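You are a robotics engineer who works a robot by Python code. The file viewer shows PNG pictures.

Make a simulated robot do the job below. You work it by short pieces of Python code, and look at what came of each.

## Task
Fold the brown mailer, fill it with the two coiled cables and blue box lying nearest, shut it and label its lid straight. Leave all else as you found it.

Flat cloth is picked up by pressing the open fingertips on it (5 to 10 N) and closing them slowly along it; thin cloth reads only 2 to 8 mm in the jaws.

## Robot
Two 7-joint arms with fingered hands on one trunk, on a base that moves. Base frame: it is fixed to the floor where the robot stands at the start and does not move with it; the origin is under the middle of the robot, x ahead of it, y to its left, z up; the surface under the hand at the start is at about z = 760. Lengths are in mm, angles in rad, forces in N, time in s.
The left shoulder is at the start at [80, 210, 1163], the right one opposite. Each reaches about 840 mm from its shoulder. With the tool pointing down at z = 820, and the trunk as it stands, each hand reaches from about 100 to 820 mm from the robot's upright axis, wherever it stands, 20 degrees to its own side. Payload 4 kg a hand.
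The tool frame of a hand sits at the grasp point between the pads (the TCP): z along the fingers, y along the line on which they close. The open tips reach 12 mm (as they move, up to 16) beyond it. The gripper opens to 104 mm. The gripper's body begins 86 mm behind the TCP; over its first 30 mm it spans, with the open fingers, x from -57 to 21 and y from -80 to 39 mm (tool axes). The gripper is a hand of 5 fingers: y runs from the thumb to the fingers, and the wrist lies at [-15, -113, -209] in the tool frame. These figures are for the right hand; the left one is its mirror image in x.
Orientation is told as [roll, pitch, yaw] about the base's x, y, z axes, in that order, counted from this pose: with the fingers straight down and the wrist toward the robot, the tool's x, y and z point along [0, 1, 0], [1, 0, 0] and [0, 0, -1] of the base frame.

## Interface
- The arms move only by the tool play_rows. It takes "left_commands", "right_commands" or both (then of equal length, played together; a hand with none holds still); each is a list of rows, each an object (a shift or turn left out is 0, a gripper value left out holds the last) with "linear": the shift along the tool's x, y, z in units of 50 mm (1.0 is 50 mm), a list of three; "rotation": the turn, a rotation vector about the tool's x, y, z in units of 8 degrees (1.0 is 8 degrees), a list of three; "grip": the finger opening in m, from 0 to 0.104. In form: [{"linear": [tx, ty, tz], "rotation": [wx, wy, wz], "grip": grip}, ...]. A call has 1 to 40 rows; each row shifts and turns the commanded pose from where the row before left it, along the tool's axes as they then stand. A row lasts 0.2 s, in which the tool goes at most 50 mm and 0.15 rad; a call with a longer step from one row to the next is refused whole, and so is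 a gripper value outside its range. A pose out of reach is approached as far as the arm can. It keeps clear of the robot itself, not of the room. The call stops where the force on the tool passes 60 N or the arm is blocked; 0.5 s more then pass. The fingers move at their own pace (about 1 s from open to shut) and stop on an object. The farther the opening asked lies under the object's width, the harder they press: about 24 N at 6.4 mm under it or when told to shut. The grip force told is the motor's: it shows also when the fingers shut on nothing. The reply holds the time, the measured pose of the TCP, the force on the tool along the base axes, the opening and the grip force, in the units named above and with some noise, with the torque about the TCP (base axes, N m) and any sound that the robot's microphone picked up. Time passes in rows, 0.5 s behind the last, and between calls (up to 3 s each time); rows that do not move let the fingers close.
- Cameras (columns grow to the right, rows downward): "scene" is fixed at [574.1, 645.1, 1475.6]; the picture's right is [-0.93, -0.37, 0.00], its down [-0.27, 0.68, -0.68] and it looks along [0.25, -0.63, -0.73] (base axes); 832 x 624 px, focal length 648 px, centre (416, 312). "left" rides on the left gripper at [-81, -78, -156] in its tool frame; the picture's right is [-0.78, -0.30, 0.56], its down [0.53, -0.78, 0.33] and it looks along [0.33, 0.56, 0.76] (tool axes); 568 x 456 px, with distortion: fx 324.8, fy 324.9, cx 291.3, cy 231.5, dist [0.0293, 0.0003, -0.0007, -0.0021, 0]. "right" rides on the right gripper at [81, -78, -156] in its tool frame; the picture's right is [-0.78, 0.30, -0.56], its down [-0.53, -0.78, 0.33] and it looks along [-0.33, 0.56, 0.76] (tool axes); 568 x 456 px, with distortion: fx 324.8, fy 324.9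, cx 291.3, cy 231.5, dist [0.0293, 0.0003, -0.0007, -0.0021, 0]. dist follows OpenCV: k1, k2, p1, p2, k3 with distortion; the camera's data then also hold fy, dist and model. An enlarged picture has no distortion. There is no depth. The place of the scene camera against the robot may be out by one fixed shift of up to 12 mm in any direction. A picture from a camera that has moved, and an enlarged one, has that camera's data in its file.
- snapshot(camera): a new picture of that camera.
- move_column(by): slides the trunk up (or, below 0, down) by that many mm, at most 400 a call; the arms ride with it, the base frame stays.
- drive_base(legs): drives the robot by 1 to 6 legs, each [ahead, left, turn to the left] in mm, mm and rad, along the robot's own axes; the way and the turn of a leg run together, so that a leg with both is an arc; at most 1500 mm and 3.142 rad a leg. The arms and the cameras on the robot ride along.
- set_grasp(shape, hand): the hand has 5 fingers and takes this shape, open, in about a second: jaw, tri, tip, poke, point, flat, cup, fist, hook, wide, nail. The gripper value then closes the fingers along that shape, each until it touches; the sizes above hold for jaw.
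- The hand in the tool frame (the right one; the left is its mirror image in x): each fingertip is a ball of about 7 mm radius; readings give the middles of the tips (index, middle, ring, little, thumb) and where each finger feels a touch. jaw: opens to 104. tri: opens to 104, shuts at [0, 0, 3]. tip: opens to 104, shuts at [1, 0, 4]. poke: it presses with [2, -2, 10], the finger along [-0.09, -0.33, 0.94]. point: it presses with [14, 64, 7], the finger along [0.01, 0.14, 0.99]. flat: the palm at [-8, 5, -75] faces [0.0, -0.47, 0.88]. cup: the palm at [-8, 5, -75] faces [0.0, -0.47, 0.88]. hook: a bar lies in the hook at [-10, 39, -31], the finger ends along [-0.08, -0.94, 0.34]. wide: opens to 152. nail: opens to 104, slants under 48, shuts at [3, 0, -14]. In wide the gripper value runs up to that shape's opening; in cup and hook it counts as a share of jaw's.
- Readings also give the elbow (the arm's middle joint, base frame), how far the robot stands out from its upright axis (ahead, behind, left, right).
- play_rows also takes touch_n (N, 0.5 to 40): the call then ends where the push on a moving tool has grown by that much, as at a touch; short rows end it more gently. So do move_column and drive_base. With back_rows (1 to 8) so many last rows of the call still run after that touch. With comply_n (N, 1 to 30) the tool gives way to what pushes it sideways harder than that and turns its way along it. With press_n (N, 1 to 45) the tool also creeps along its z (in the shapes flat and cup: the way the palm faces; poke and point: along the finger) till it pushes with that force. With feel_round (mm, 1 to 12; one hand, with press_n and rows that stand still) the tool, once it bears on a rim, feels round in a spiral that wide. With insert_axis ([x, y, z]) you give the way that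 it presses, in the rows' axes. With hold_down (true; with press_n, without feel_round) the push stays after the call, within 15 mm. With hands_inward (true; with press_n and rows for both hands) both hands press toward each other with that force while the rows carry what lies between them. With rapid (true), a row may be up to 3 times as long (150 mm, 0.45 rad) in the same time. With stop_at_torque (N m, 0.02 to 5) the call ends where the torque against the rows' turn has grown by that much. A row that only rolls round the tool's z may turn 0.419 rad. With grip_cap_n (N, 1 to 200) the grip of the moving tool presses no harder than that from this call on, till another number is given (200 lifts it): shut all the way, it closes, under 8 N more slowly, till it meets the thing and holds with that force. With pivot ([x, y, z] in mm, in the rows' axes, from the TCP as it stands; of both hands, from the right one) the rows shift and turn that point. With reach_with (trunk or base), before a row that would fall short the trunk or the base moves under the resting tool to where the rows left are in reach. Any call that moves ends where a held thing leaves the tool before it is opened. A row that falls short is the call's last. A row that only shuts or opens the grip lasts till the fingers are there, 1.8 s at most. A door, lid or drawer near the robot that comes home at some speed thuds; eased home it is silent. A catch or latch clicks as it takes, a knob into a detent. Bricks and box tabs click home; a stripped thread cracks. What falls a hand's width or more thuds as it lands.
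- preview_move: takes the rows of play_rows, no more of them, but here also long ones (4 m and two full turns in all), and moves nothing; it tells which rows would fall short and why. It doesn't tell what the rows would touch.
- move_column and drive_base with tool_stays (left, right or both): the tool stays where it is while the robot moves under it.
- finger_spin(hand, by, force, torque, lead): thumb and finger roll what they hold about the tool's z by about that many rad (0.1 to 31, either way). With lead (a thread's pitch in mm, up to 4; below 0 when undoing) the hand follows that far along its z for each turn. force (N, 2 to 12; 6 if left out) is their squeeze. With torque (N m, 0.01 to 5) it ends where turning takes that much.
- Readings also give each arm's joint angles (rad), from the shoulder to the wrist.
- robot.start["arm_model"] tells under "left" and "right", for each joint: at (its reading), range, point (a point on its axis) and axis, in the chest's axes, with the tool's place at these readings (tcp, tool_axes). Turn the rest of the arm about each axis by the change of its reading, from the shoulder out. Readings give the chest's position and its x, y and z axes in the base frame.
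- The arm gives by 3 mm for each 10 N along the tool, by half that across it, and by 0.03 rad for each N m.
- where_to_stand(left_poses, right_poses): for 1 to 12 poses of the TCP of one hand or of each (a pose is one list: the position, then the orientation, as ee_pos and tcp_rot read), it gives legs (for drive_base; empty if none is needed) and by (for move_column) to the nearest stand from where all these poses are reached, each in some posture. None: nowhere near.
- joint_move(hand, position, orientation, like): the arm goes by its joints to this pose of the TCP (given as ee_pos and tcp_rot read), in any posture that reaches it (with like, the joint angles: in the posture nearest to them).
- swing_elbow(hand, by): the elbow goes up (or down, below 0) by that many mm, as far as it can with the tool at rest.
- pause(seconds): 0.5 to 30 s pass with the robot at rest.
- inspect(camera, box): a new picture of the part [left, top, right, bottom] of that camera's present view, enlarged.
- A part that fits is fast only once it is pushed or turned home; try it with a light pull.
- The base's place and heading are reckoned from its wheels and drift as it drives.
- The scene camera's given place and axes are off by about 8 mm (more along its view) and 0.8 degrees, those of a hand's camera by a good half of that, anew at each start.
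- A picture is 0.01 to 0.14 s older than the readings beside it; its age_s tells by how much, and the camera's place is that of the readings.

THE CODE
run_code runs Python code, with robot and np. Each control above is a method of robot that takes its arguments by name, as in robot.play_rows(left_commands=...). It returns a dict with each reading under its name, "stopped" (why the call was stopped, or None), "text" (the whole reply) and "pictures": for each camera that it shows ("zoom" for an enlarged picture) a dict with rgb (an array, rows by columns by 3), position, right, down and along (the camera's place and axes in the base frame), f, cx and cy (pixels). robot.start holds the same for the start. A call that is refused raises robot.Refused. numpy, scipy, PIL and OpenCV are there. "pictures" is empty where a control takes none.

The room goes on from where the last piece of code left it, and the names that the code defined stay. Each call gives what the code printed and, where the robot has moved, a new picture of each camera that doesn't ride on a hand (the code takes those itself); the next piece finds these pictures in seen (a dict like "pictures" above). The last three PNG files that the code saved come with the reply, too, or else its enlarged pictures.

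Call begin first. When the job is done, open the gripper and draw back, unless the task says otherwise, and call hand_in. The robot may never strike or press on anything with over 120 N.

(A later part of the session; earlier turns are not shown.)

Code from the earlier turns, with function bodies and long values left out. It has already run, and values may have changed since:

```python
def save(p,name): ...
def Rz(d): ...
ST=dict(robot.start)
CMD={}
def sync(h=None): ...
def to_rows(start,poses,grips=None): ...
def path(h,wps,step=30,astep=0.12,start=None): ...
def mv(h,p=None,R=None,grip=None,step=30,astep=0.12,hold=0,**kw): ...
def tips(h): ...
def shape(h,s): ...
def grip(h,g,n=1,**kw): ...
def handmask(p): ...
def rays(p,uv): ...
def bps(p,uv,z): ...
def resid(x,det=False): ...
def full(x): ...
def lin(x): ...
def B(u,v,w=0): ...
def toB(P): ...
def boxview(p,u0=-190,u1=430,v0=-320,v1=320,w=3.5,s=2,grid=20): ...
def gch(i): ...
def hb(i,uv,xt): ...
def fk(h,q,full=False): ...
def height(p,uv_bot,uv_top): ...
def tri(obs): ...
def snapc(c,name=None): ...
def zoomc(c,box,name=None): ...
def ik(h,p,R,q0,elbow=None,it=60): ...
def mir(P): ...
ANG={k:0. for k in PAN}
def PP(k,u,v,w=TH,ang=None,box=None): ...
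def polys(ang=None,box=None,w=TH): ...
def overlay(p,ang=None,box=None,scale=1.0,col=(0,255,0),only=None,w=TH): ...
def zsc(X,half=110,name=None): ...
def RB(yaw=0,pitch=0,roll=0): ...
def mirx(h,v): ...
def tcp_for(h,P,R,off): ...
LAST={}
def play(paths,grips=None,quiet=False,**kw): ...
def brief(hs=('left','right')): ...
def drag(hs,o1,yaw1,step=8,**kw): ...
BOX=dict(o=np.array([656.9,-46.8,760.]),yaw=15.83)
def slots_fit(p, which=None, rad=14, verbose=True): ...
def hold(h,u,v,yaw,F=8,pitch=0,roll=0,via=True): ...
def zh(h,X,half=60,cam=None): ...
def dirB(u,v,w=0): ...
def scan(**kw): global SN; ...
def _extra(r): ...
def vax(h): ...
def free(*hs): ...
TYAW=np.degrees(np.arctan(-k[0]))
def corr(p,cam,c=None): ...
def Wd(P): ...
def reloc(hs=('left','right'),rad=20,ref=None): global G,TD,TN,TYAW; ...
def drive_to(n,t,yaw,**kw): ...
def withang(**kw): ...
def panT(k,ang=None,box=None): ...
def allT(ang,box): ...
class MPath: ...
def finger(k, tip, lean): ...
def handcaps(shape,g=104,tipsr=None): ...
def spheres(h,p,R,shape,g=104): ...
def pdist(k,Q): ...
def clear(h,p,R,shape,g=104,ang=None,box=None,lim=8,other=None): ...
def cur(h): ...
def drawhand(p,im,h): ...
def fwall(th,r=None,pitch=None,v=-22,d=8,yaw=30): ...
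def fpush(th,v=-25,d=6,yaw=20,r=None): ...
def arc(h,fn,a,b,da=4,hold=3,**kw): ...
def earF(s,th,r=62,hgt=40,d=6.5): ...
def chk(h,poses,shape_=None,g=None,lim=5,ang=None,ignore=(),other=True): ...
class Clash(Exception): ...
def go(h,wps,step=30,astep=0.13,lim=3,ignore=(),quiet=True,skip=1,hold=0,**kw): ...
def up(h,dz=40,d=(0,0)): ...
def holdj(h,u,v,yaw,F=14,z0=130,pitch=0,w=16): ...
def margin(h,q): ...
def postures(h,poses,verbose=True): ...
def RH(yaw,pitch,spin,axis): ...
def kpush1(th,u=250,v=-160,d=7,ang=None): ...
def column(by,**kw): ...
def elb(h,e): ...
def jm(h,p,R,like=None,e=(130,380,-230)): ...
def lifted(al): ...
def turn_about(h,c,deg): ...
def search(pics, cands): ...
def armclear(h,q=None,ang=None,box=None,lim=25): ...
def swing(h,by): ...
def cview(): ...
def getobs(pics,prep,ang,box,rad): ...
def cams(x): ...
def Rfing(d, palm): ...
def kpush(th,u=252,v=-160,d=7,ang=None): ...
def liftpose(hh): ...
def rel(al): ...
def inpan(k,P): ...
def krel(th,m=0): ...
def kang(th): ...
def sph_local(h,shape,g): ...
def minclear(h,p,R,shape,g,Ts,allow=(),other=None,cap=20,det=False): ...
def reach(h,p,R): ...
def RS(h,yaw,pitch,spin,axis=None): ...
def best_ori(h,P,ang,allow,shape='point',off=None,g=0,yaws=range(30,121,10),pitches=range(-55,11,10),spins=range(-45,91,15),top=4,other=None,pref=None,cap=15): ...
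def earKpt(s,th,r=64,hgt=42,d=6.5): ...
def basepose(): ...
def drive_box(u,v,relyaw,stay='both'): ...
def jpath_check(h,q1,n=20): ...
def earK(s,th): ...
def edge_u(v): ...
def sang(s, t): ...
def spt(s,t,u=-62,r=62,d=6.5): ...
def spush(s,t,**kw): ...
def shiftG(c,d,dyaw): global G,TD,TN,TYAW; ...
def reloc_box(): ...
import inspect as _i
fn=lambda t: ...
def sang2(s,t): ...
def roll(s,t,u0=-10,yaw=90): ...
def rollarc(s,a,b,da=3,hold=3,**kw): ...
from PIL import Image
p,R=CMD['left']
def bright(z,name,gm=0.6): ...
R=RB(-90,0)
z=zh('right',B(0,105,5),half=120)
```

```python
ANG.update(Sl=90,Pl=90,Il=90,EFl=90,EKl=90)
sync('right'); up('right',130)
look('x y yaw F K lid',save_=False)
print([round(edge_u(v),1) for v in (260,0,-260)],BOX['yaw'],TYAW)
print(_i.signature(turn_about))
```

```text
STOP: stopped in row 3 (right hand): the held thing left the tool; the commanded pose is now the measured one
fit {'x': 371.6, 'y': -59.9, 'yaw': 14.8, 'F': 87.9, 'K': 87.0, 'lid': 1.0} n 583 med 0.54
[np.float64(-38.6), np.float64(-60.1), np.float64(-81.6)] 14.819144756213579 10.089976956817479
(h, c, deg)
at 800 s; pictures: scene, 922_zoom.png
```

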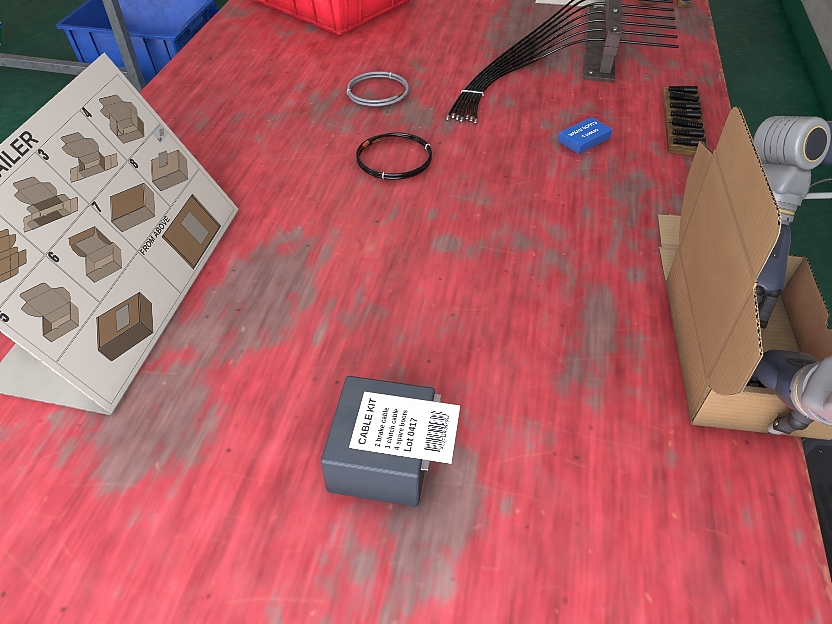

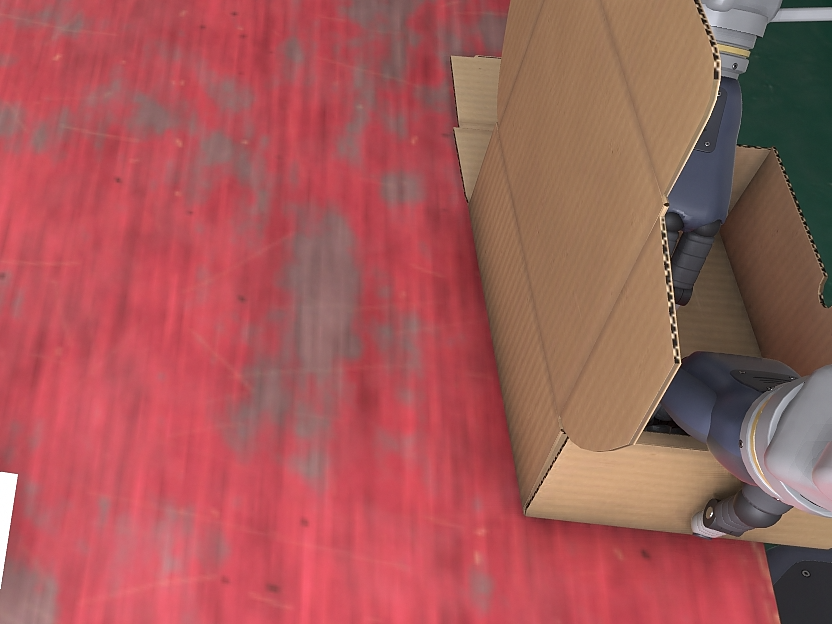

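```python
mv('right',B(-20,-70,150),step=20,quiet=True)
sync('left'); p,R=CMD['left']; c=B(0,0,0); d=-8.5
Q=Rz(d); P=[]
for f in np.linspace(0,1,9)[1:]:
    Qf=Rz(d*f); P.append((c+Qf@(p-c)+[0,0,1.0],Qf@R))
play({'left':P+[P[-1]]*2})
BOX['yaw']+=d
look('x y yaw')
print([round(edge_u(v),1) for v in (260,0,-260)])
```

```text
L box [  8.8 121.8  24.1] Fbox [ 0.1 -0.   0.2] g 7.2 23.8 err [-1.1 -2.2 -0.6] touch imrt elb z 1043.6
fit {'x': 383.8, 'y': -59.2, 'yaw': 12.1} n 733 med 0.62
[np.float64(-62.9), np.float64(-72.1), np.float64(-81.3)]
at 804 s; pictures: scene, a.png, b.png
```

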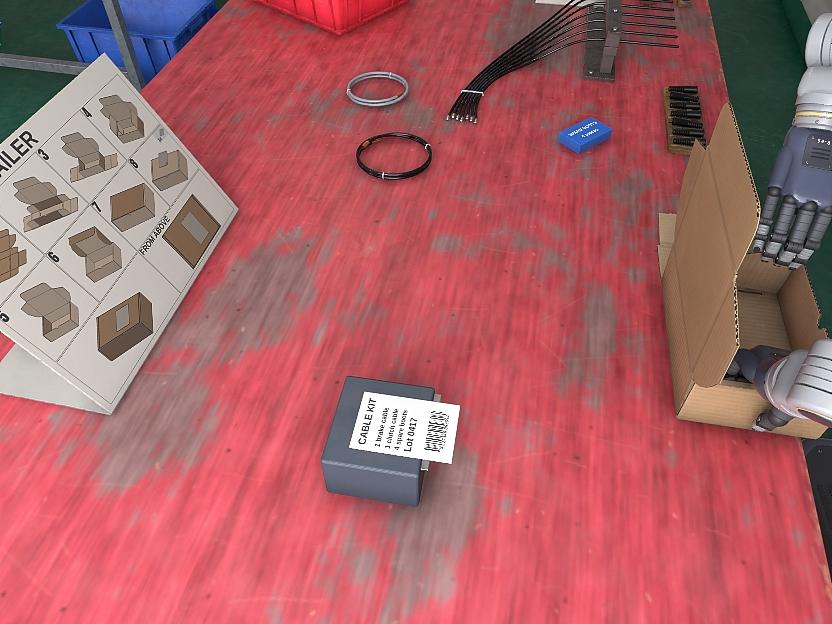

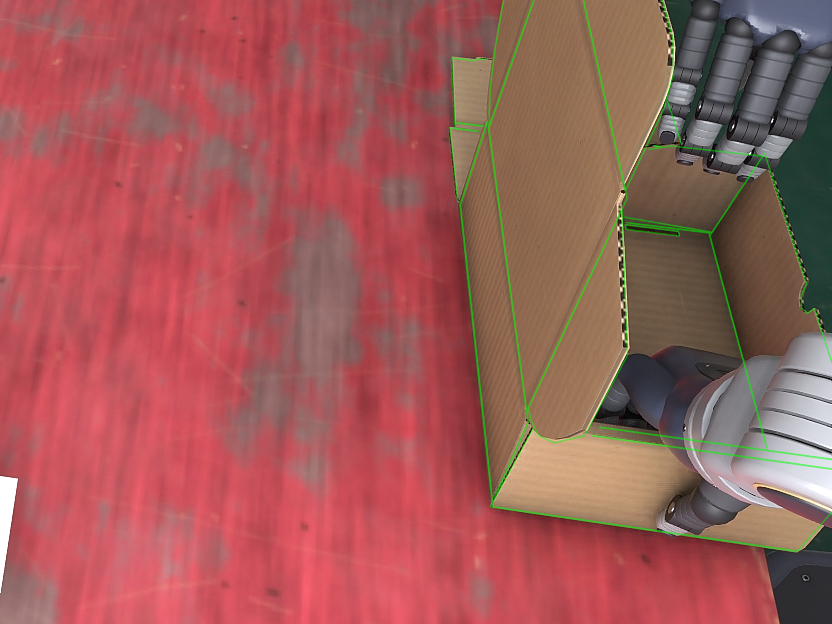

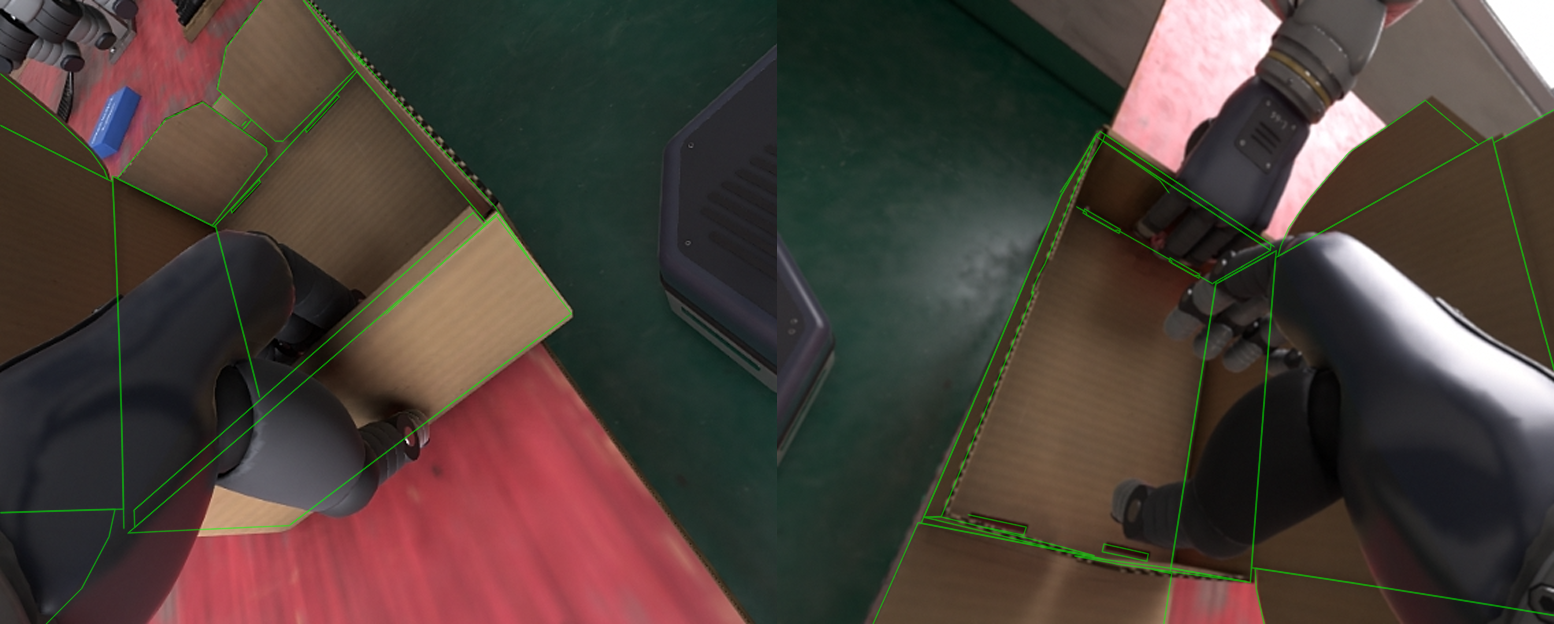

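```python
R=RB(80,0)
go('right',[(B(-35,-62,130),R),(B(-35,-62,50),R)],hold=2)
print([toB(t).round(0) for t in tips('right')])
for du in (-55,-60,-65,-70): print(du,clear('right',B(du,-62,50),R,'jaw',64,lim=4))
```

```text
[array([-34., -22.,  44.]), array([-18., -26.,  45.]), array([ -1., -27.,  47.]), array([ 14., -27.,  60.]), array([ -41., -100.,   45.])]
-55 {'tP-F': 4}
-60 {'tP-F': -1, 'tD-F': 3}
-65 {'tP-F': -6, 'tD-F': -2}
-70 {'tP-F': -10, 'tD-F': -7}
at 805 s; pictures: scene
```

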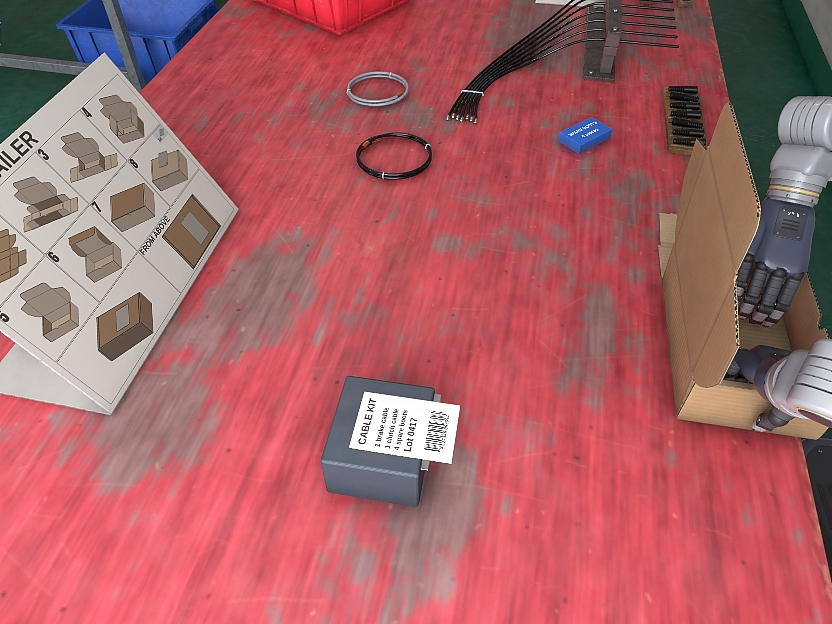

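```python
mv('right',B(-83,-62,50),step=4,hold=2)
piv=B(9,122,0); BOX['o']=piv+Rz(-5.7)@(BOX['o']-piv); BOX['yaw']-=5.7
look('x y yaw F')
print([round(edge_u(v),1) for v in (260,0,-260)]); brief()
```

```text
R box [-84.  -61.   49.3] Fbox [ 0.3 -0.1 -0. ] g 62.3 0.0 err [-1.2  0.8 -0.7] touch t elb z 881.9
fit {'x': 375.8, 'y': -61.0, 'yaw': 8.2, 'F': 87.5} n 635 med 0.54
[np.float64(-72.4), np.float64(-63.9), np.float64(-55.3)]
L box [ -9.4 123.8  24.1] Fbox [-0.4 -0.1 -0.1] g 6.7 23.8 err [-1.3 -2.2 -0.6] touch imrt elb z 1041.4
R box [-71.4 -66.   49.3] Fbox [ 0.3 -0.  -0. ] g 62.3 0.0 err [-1.2  0.8 -0.7] touch t elb z 881.9
at 808 s; pictures: scene, a.png, b.png
```

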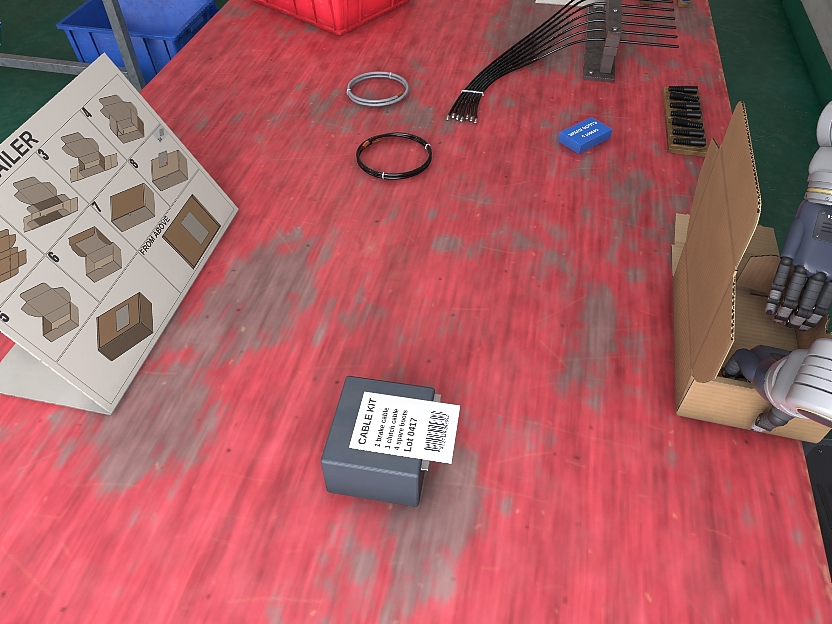

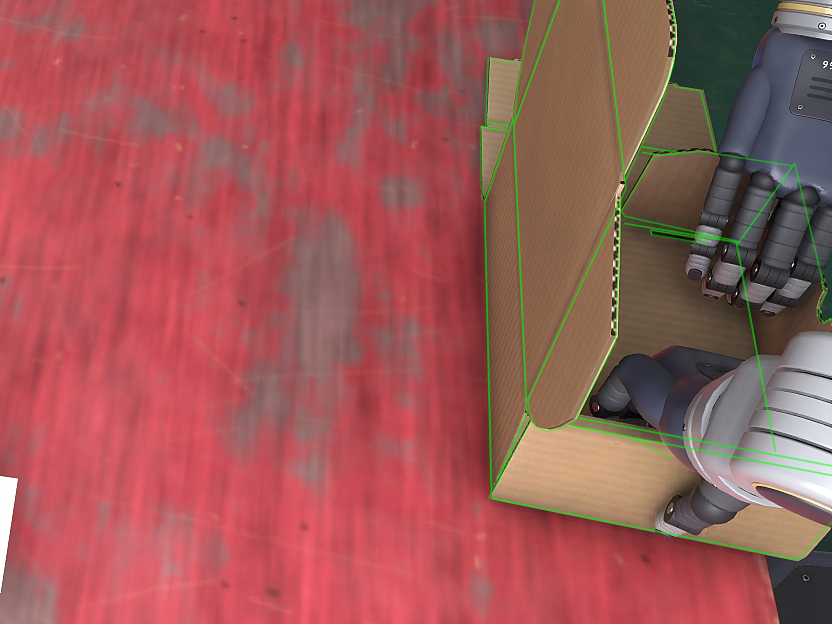

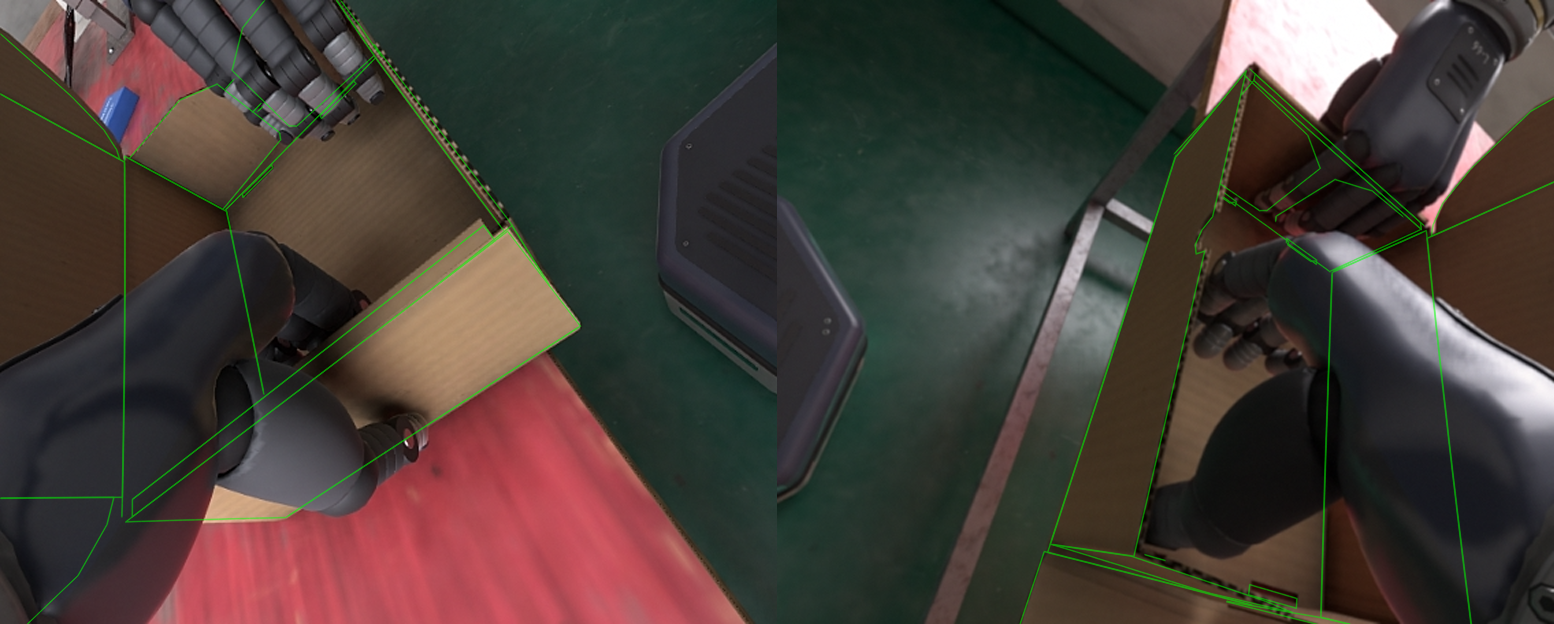

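```python
mv('right',CMD['right'][0]+dirB(-8,0,0),step=3,hold=2,quiet=True)
mv('right',CMD['right'][0]+dirB(25,0,0),step=10,quiet=True)
up('right',110)
sync('left')
grip('left',30,n=3)
up('left',100)
look('x y yaw F K lid EFr EKr Sl')
print([round(edge_u(v),1) for v in (260,0,-260)]); brief()
```

```text
extra: {'heard': 'click, click'}
L box [ -9.4 123.7  24.3] Fbox [ 0.   0.1 -0.3] g 29.3 0.0 err [ 0.  -0.1  0.2] touch - elb z 1044.6
fit {'x': 381.3, 'y': -57.8, 'yaw': 10.7, 'F': 87.3, 'K': 86.9, 'lid': 1.0, 'EFr': 82.7, 'EKr': 83.5, 'Sl': 91.9} n 870 med 0.57
[np.float64(-67.2), np.float64(-69.9), np.float64(-72.5)]
L box [ -9.3 124.9 125.7] Fbox [0.4 0.2 0.1] g 29.3 0.1 err [0. 0. 0.] touch - elb z 1091.8
R box [-62.9 -66.4 158.5] Fbox [-0.8  0.5 -0.2] g 63.2 0.2 err [-0.7  0.2 -1.5] touch - elb z 942.2
at 817 s; pictures: scene, a.png, b.png
```

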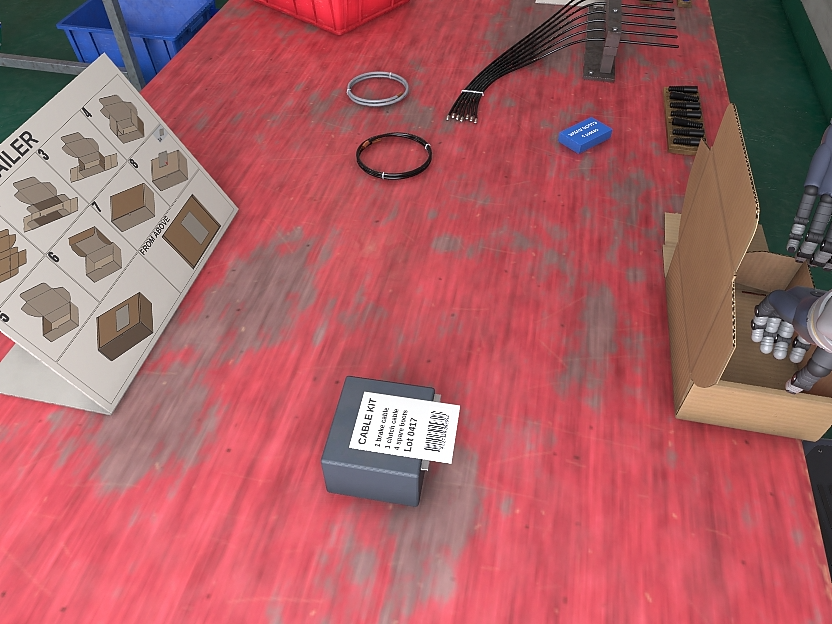

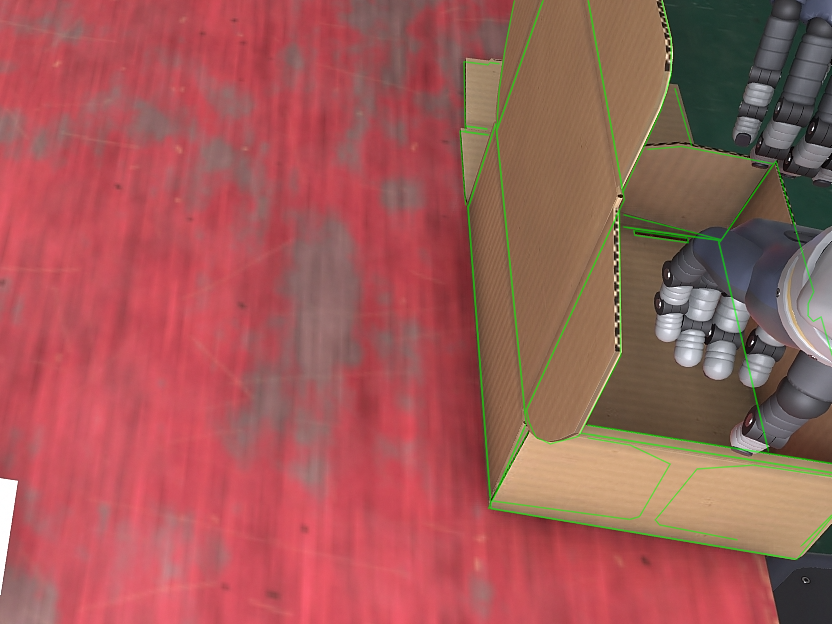

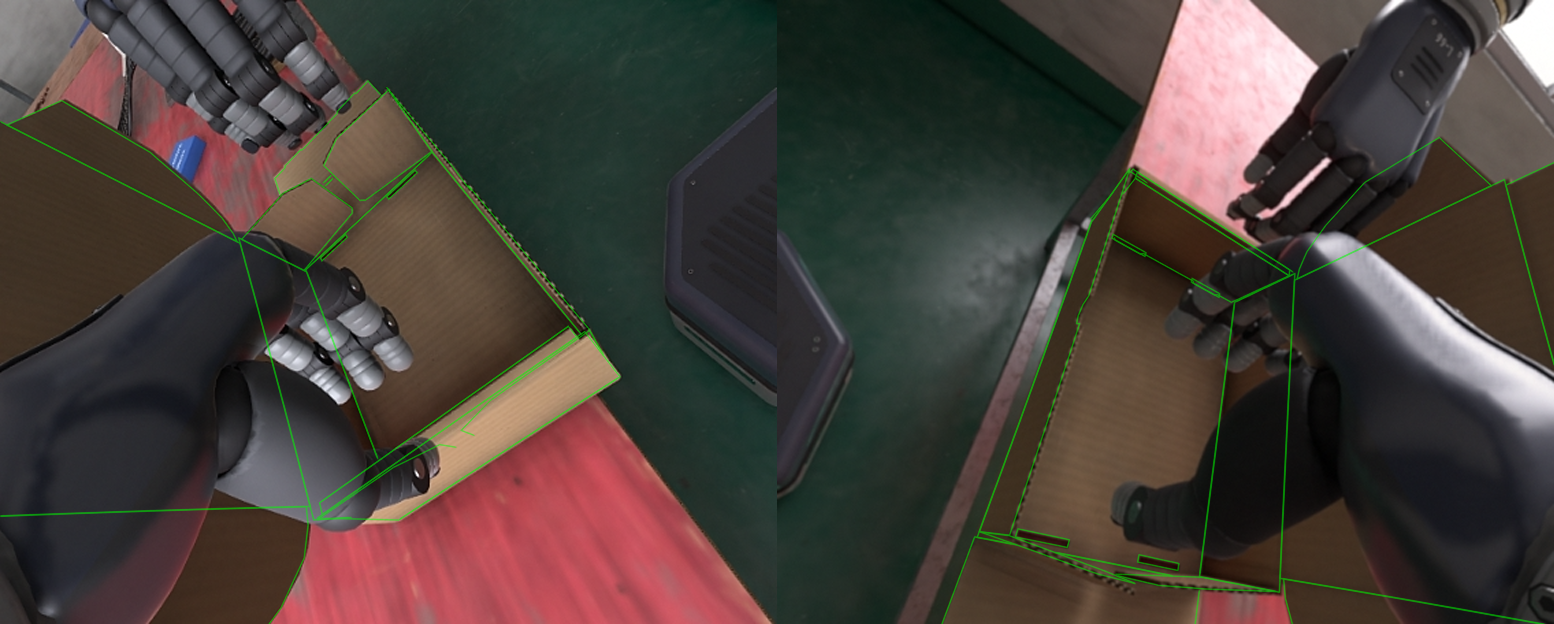

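```python
z=zh('right',B(0,120,5),half=90); bright(z,'c.png')
ANG.update(Sl=90.5)
R=RB(80,0)
go('right',[(B(-35,-62,130),R),(B(-35,-62,50),R)])
mv('right',B(-63-20,-62,50),step=4,hold=2)
mv('right',CMD['right'][0]+dirB(20,0,0),step=10,quiet=True)
piv=B(9,122,0); BOX['o']=piv+Rz(-4.5)@(BOX['o']-piv); BOX['yaw']-=4.5
look('x y yaw F')
print([round(edge_u(v),1) for v in (260,0,-260)]); brief()
```

```text
R box [-82.4 -62.9  47.7] Fbox [0.3 0.  0.3] g 62.3 0.1 err [ 0.7 -0.8 -2.3] touch - elb z 881.1
fit {'x': 371.7, 'y': -62.6, 'yaw': 7.9, 'F': 87.5} n 793 med 0.63
[np.float64(-69.6), np.float64(-59.6), np.float64(-49.5)]
L box [ -5.1 127.8 125.6] Fbox [-0.1 -0.9 -0.5] g 29.3 0.0 err [ 0.   0.1 -0.1] touch - elb z 1092.5
R box [-49.7 -61.7  48.9] Fbox [-0.1 -0.3 -0.8] g 62.7 0.0 err [-0.  -0.2 -1.1] touch - elb z 891.7
at 822 s; pictures: scene, c.png, a.png, b.png
```

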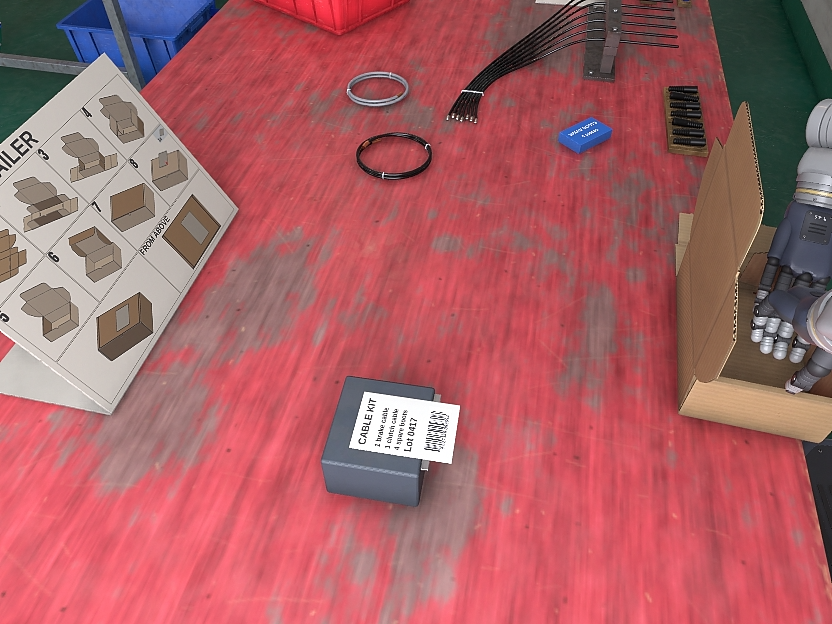

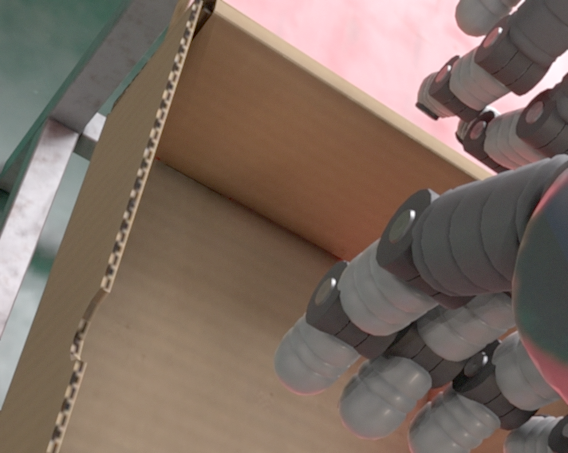

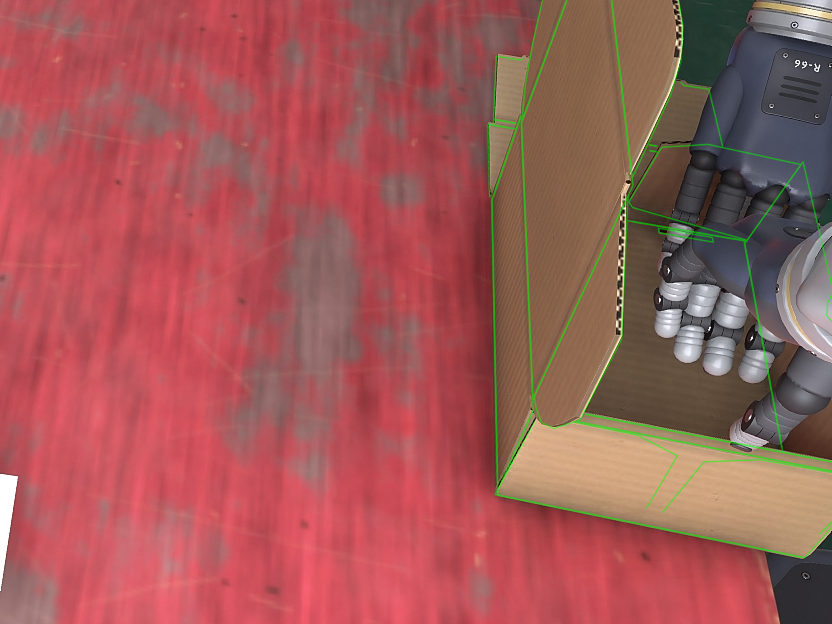

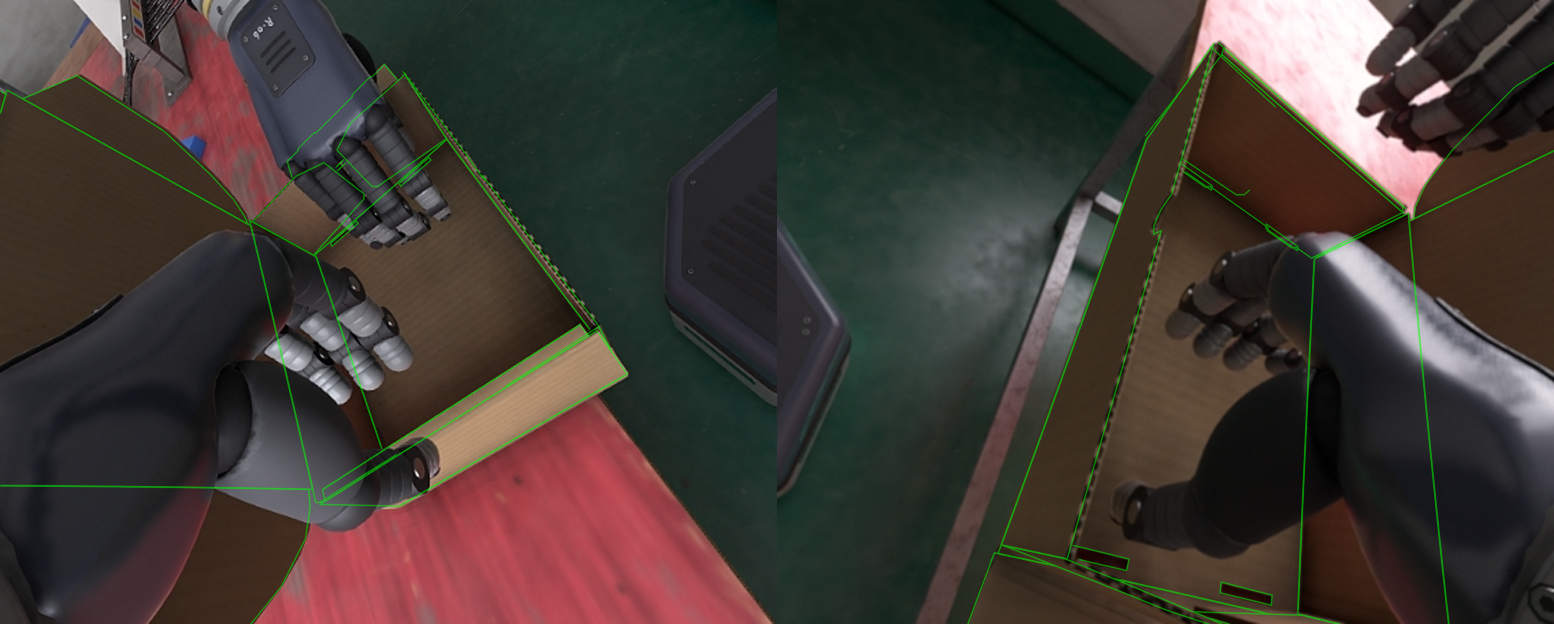

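```python
up('right',110)
go('right',[(B(-120,-200,190),None)])
grip('left',64,quiet=True)
holdj('left',-5,55,-80,F=14,z0=130)
fn=lambda t: spush(-1,t)
print(toB(basepose()[0]),basepose()[1]-BOX['yaw'])
PS=postures('right',[fn(t) for t in (-3,20,55,90,118,140,160)])
print(ST['right_joint angles'])
```

```text
STOP: stopped in row 7 (left hand): the force on the tool changed by as much as was asked; the c
L box [-4.6 53.1 14.5] Fbox [-1.2  1.5 13.1] g 65.8 0.0 err [0. 0. 0.] touch imt elb z 1042.6
[-475.94  -45.15 -760.  ] 8.061811958803837
0.21 [-0.45 -0.72  0.36  1.42  0.28  0.83  0.04] 0.1 [-116. -295. -214.] 934
0.18 [-0.31 -0.69  0.36  1.42  0.09  0.81  0.16] 0.5 [-119. -266. -221.] 927
0.17 [-0.55 -0.74  0.35  1.42  0.44  0.85 -0.06] 0.2 [-110. -318. -208.] 940
0.02 [ 1.84 -0.5  -0.18  1.42 -1.67  1.58  0.93] 0.1 [ 117.  -54. -254.] 892
0.02 [ 1.66 -0.49 -0.12  1.42 -1.57  1.5   0.93] 0.1 [  89.  -53. -256.] 890
0.02 [ 1.68 -0.49 -0.13  1.42  1.56 -1.51 -2.21] 0.1 [  93.  -53. -255.] 891
[1.318, 0.953, -1.098, 2.112, 1.63, -1.737, -0.614]
at 835 s; pictures: scene
```

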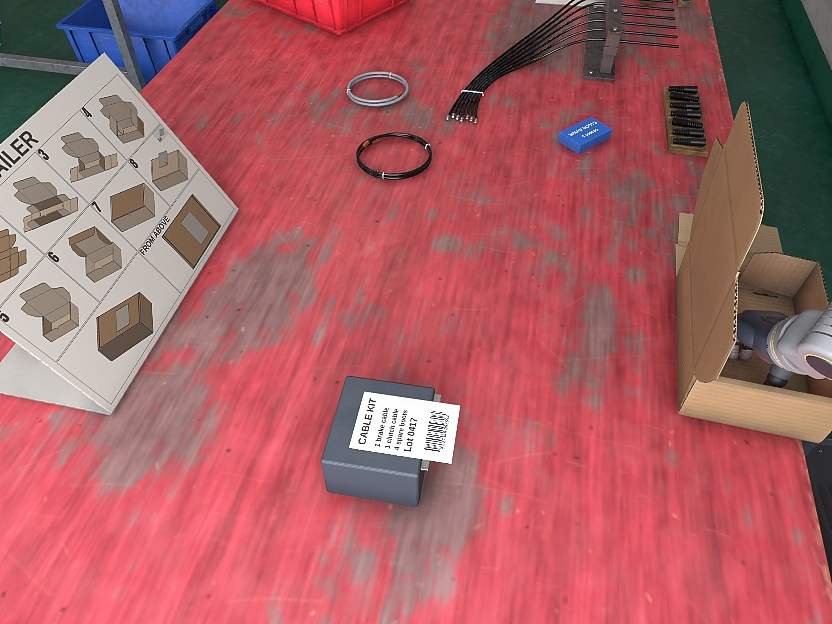

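```python
shape('right','point')
p,R=fn(-3); pre=p+dirB(-70,0,110)
PS=postures('right',[(pre,R)]+[fn(t) for t in (-3,20,55,90,118,140,160)],verbose=False)
for o in PS[:6]: print(round(o[0],2),o[1],o[3],jpath_check('right',o[1]))
```

```text
0.15 [ 0.2  -0.99  0.36  1.88 -0.48  0.84  0.66] [-176. -150. -151.] ({'iD-T': (16, 5), 'iM-T': (29, 5)}, np.float64(48.7349376226357), array([-167., -342.,   49.]), array([ 107., -145.,  272.]))
0.05 [ 0.01 -1.04  0.34  1.88 -0.2   0.78  0.44] [-191. -200. -135.] ({'iD-T': (5, 6), 'iM-T': (15, 6), 'mM-Dr': (27, 9), 'mD-Dr': (29, 9), 'tD-T': (32, 6), 'tD-Dr': (32, 10), 'tP-Dr': (33, 10), 'mP-T': (38, 5)}, np.float64(48.47618040735301), array([-167., -298.,   48.]), array([  96., -121.,  270.]))
0.02 [ 1.84 -0.64  0.07  1.88 -1.61  1.86  1.23] [ 131.  -22. -228.] ({}, np.float64(48.811922261885), array([-167., -608.,   49.]), array([  84., -201.,  376.]))
0.02 [ 0.08 -1.02  0.35  1.88  2.83 -0.8  -2.62] [-187. -181. -140.] ({}, np.float64(48.77748497839161), array([-167., -292.,   49.]), array([-62., -64., 352.]))
0.01 [ 1.84 -0.64  0.07  1.88  1.53 -1.86 -1.91] [ 131.  -22. -228.] ({}, np.float64(48.828315934481566), array([-167., -323.,   49.]), array([ -73., -201.,  204.]))
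0.01 [-0.15 -1.09  0.31  1.88  0.06  0.77  0.23] [-195. -244. -122.] ({'iD-T': (-5, 7), 'iM-Dr': (-5, 11), 'iD-Dr': (-5, 11), 'mP-Dr': (2, 10), 'iM-T': (3, 7), 'mM-Dr': (3, 10), 'tD-Dr': (9, 10), 'lM-Dr': (14, 9)}, np.float64(37.47150013460737), array([-167., -292.,   37.]), array([ 81., -96., 273.]))
at 837 s; pictures: scene
```

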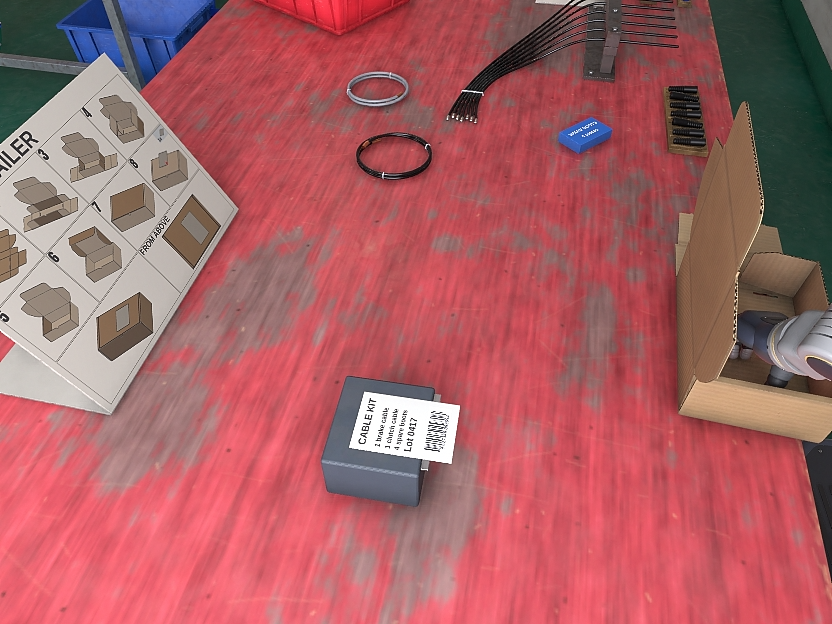

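```python
go('right',[(B(-130,-330,170),None)])
drive_box(-479,25,-2,stay='left')
```

```text
base to table edge -418 rel table yaw -4
L box [-3.6 52.5 14.6] Fbox [-1.3  1.3 13.4] g 63.8 0.2 err [ 1.  -0.4  0.1] touch mt elb z 1045.8
R box [-189.6 -314.7  167.8] Fbox [-0.6 -0.3 -0.8] g 95.8 0.1 err [-61.2   7.   -2.2] touch - elb z 968.3
None [-481.   29.] -1.9 [542.0, 270.0, 464.0, 519.0]
at 841 s; pictures: scene
```

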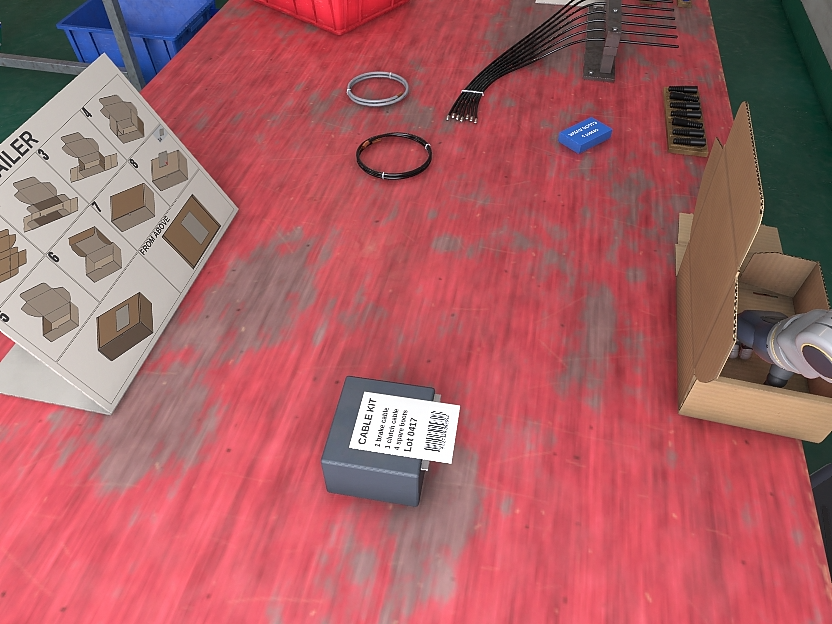

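```python
reloc_box()
print(ST['chest position'],[round(edge_u(v),1) for v in (260,0,-260)], 'still pressing' in LAST.get('text',''))
p,R=fn(-3); pre=p+dirB(-50,-20,130)
PS=postures('right',[(pre,R)]+[fn(t) for t in (-3,20,55,90,118,140,160)],verbose=False)
for o in PS[:6]: print(round(o[0],2),o[1],o[3],jpath_check('right',o[1]))
print(ST['right_joint angles']); save(snapc('right'),'a.png')
```

```text
scene shift [ 0.95 -0.3  -0.28] box [373.06 -63.62   7.45]
[-107.8, -100.7, 1146.9] [np.float64(-71.2), np.float64(-59.9), np.float64(-48.5)] True
0.24 [ 0.08 -0.64  0.65  1.84  2.18 -0.89 -1.91] [-112. -183. -231.] ({}, np.float64(68.80143258098599), array([-190., -314.,   69.]), array([ -44., -183.,  293.]))
0.23 [-0.23 -0.8   0.69  1.84 -0.58  0.71  0.98] [-145. -250. -198.] ({}, np.float64(68.71480331248938), array([-190., -380.,   69.]), array([  63., -287.,  217.]))
0.22 [ 1.59 -0.4  -0.15  1.84 -1.62  1.59  1.44] [  78.  -76. -269.] ({}, np.float64(68.83095919606308), array([-190., -636.,   69.]), array([ -35., -312.,  332.]))
0.19 [ 1.62 -0.4  -0.16  1.84  1.52 -1.6  -1.7 ] [  81.  -75. -268.] ({}, np.float64(68.83206926232651), array([-190., -324.,   69.]), array([-112., -300.,  180.]))
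0.18 [-0.45 -0.94  0.66  1.84 -0.16  0.63  0.65] [-153. -309. -165.] ({}, np.float64(29.993425112759724), array([-190., -321.,   30.]), array([  64., -239.,  217.]))
0.09 [-0.29 -0.84  0.68  1.84  2.66 -0.68 -2.24] [-149. -265. -190.] ({}, np.float64(68.69666386379117), array([-190., -314.,   69.]), array([ -57., -137.,  329.]))
[1.66, 0.958, -1.108, 1.909, 1.721, -1.899, -1.063]
at 841 s; pictures: a.png
```

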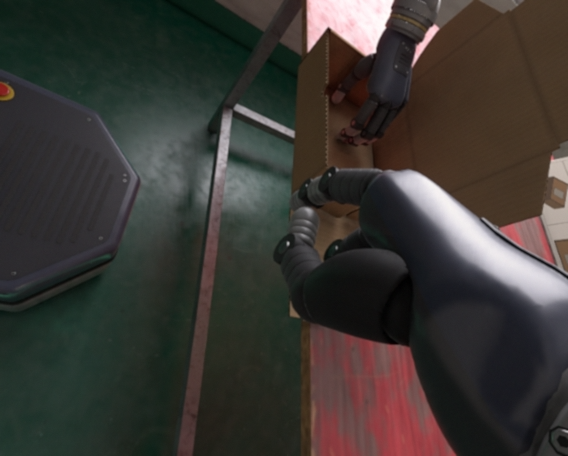

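```python
jm('right',pre,R,like=[1.62,-0.4,-0.16,1.84,1.52,-1.6,-1.7])
p,R=fn(-3)
go('right',[(p+dirB(-50,0,-8),R)],hold=1)
print(toB(tips('right')[0]),armclear('right'))
go('right',[(p+dirB(-4,0,-7),R)],step=10,hold=2,ignore=('iD-Ir','iM-Ir'),lim=2)
print(toB(tips('right')[0]),ST['right_joint angles']); brief()
look('Sr',c=B(0,-150,30),half=200)
P=[fn(t) for t in np.arange(0,170,5)]
print(robot.preview_move(right_commands=to_rows(CMD['right'],P))['text'])
```

```text
R box [-146.5 -310.2   68.9] Fbox [-0.1  0.   0.3] g 95.8 0.0 err [0.3 1.5 0.1] touch - elb z 879.1
  q [1.557, -0.401, -0.12, 1.836, 1.541, -1.581, -1.705]
[-111.83 -274.46  -19.76] {}
[ -66.38 -275.37  -18.85] [1.536, -0.302, -0.272, 1.293, 1.606, -1.407, -2.152]
L box [-4.8 53.8 14.1] Fbox [-0.5 -0.9 13.5] g 61.6 0.7 err [ 0.4  0.2 -0.5] touch imt elb z 1047.1
R box [-101.4 -292.   -68.9] Fbox [-0.1 -0.  -0.1] g 95.8 0.1 err [-0.3 -0.4 -0.7] touch - elb z 867.6
fit {'Sr': 0.3} n 578 med 0.5
every row is in reach
right fingertips at the last pose, as now bent (base frame): [[320.0, -138.0, 868.0], [250.0, -195.0, 891.0], [252.0, -210.0, 894.0], [256.0, -222.0, 898.0], [281.0, -150.0, 879.0]]
at 849 s; pictures: scene, a.png, b.png
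```

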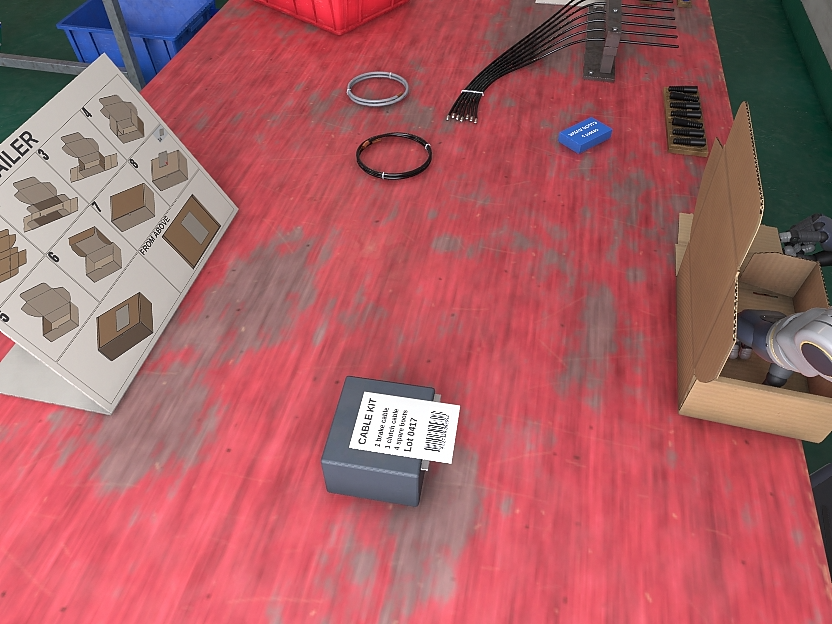

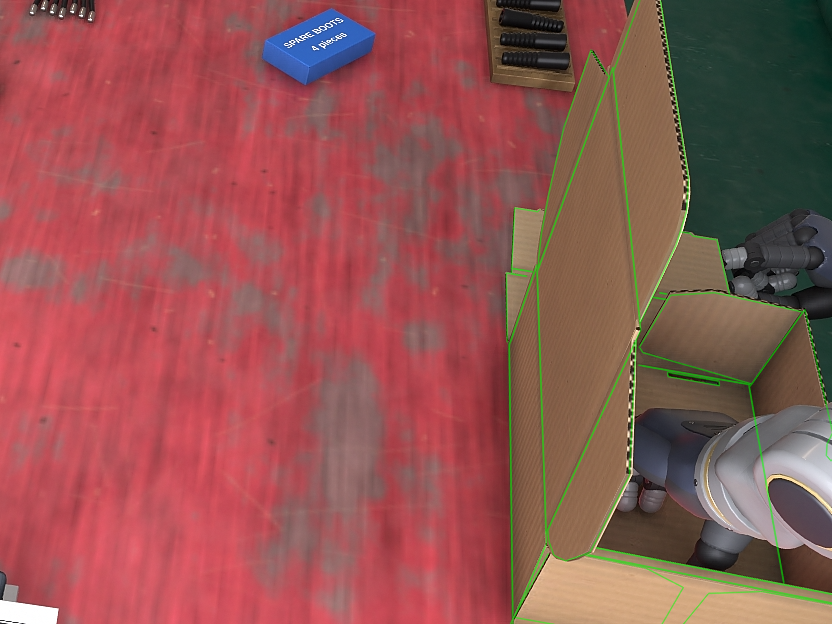

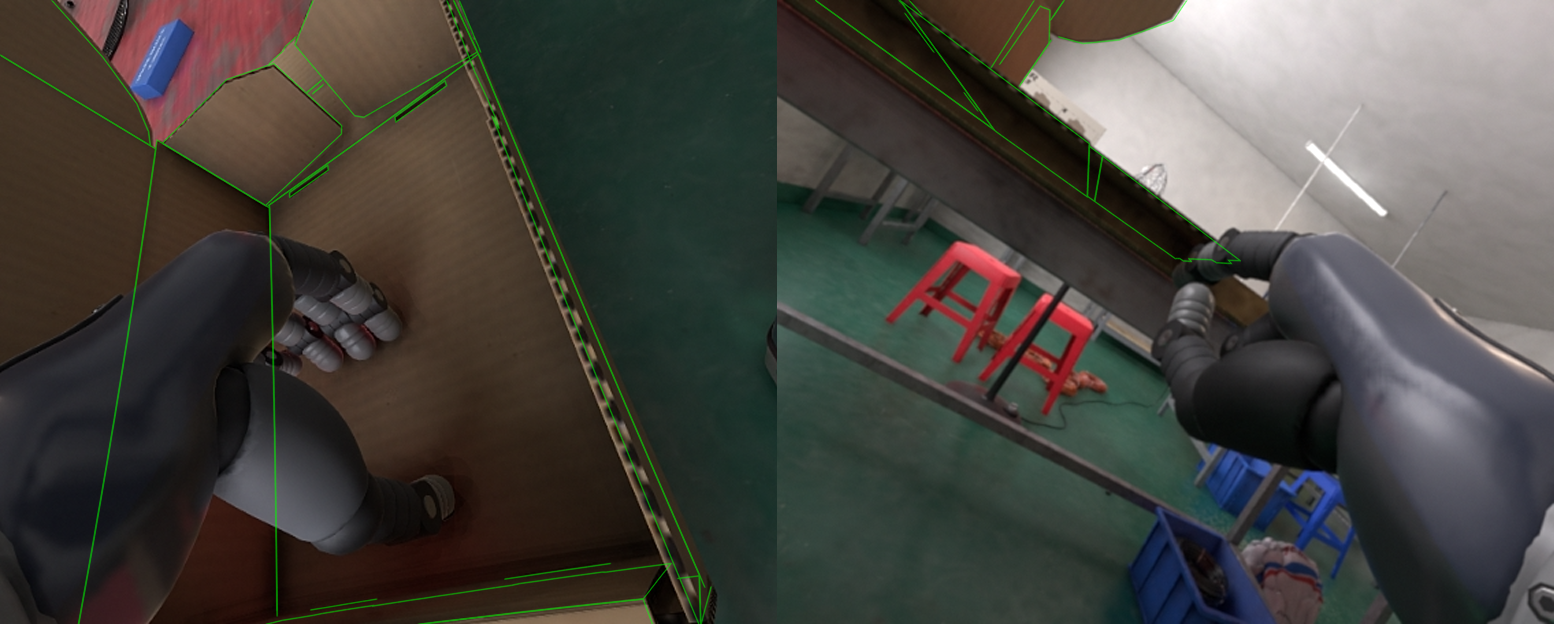

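```python
mv('right',*fn(0),step=4,quiet=True)
arc('right',fn,0,55,da=3)
arc('right',fn,55,118,da=3)
ANG.update(sang(-1,118)); ANG.update(EFr=90,EKr=90)
look('Sr Ir',c=B(0,-100,60),half=200)
```

```text
R box [ -95.4 -262.6   43.9] Fbox [-0.2 -0.9 -0.8] g 0.0 0.0 err [ 0.1 -0.5 -0.5] touch i elb z 878.7
R box [-103.5 -131.5  103.3] Fbox [ 0.3 -1.7 -0. ] g 95.9 0.1 err [ 0.9 -1.4 -0.3] touch i elb z 978.0
fit {'Sr': 91.5, 'Ir': 8.2} n 785 med 0.51
at 860 s; pictures: scene, a.png, b.png
```

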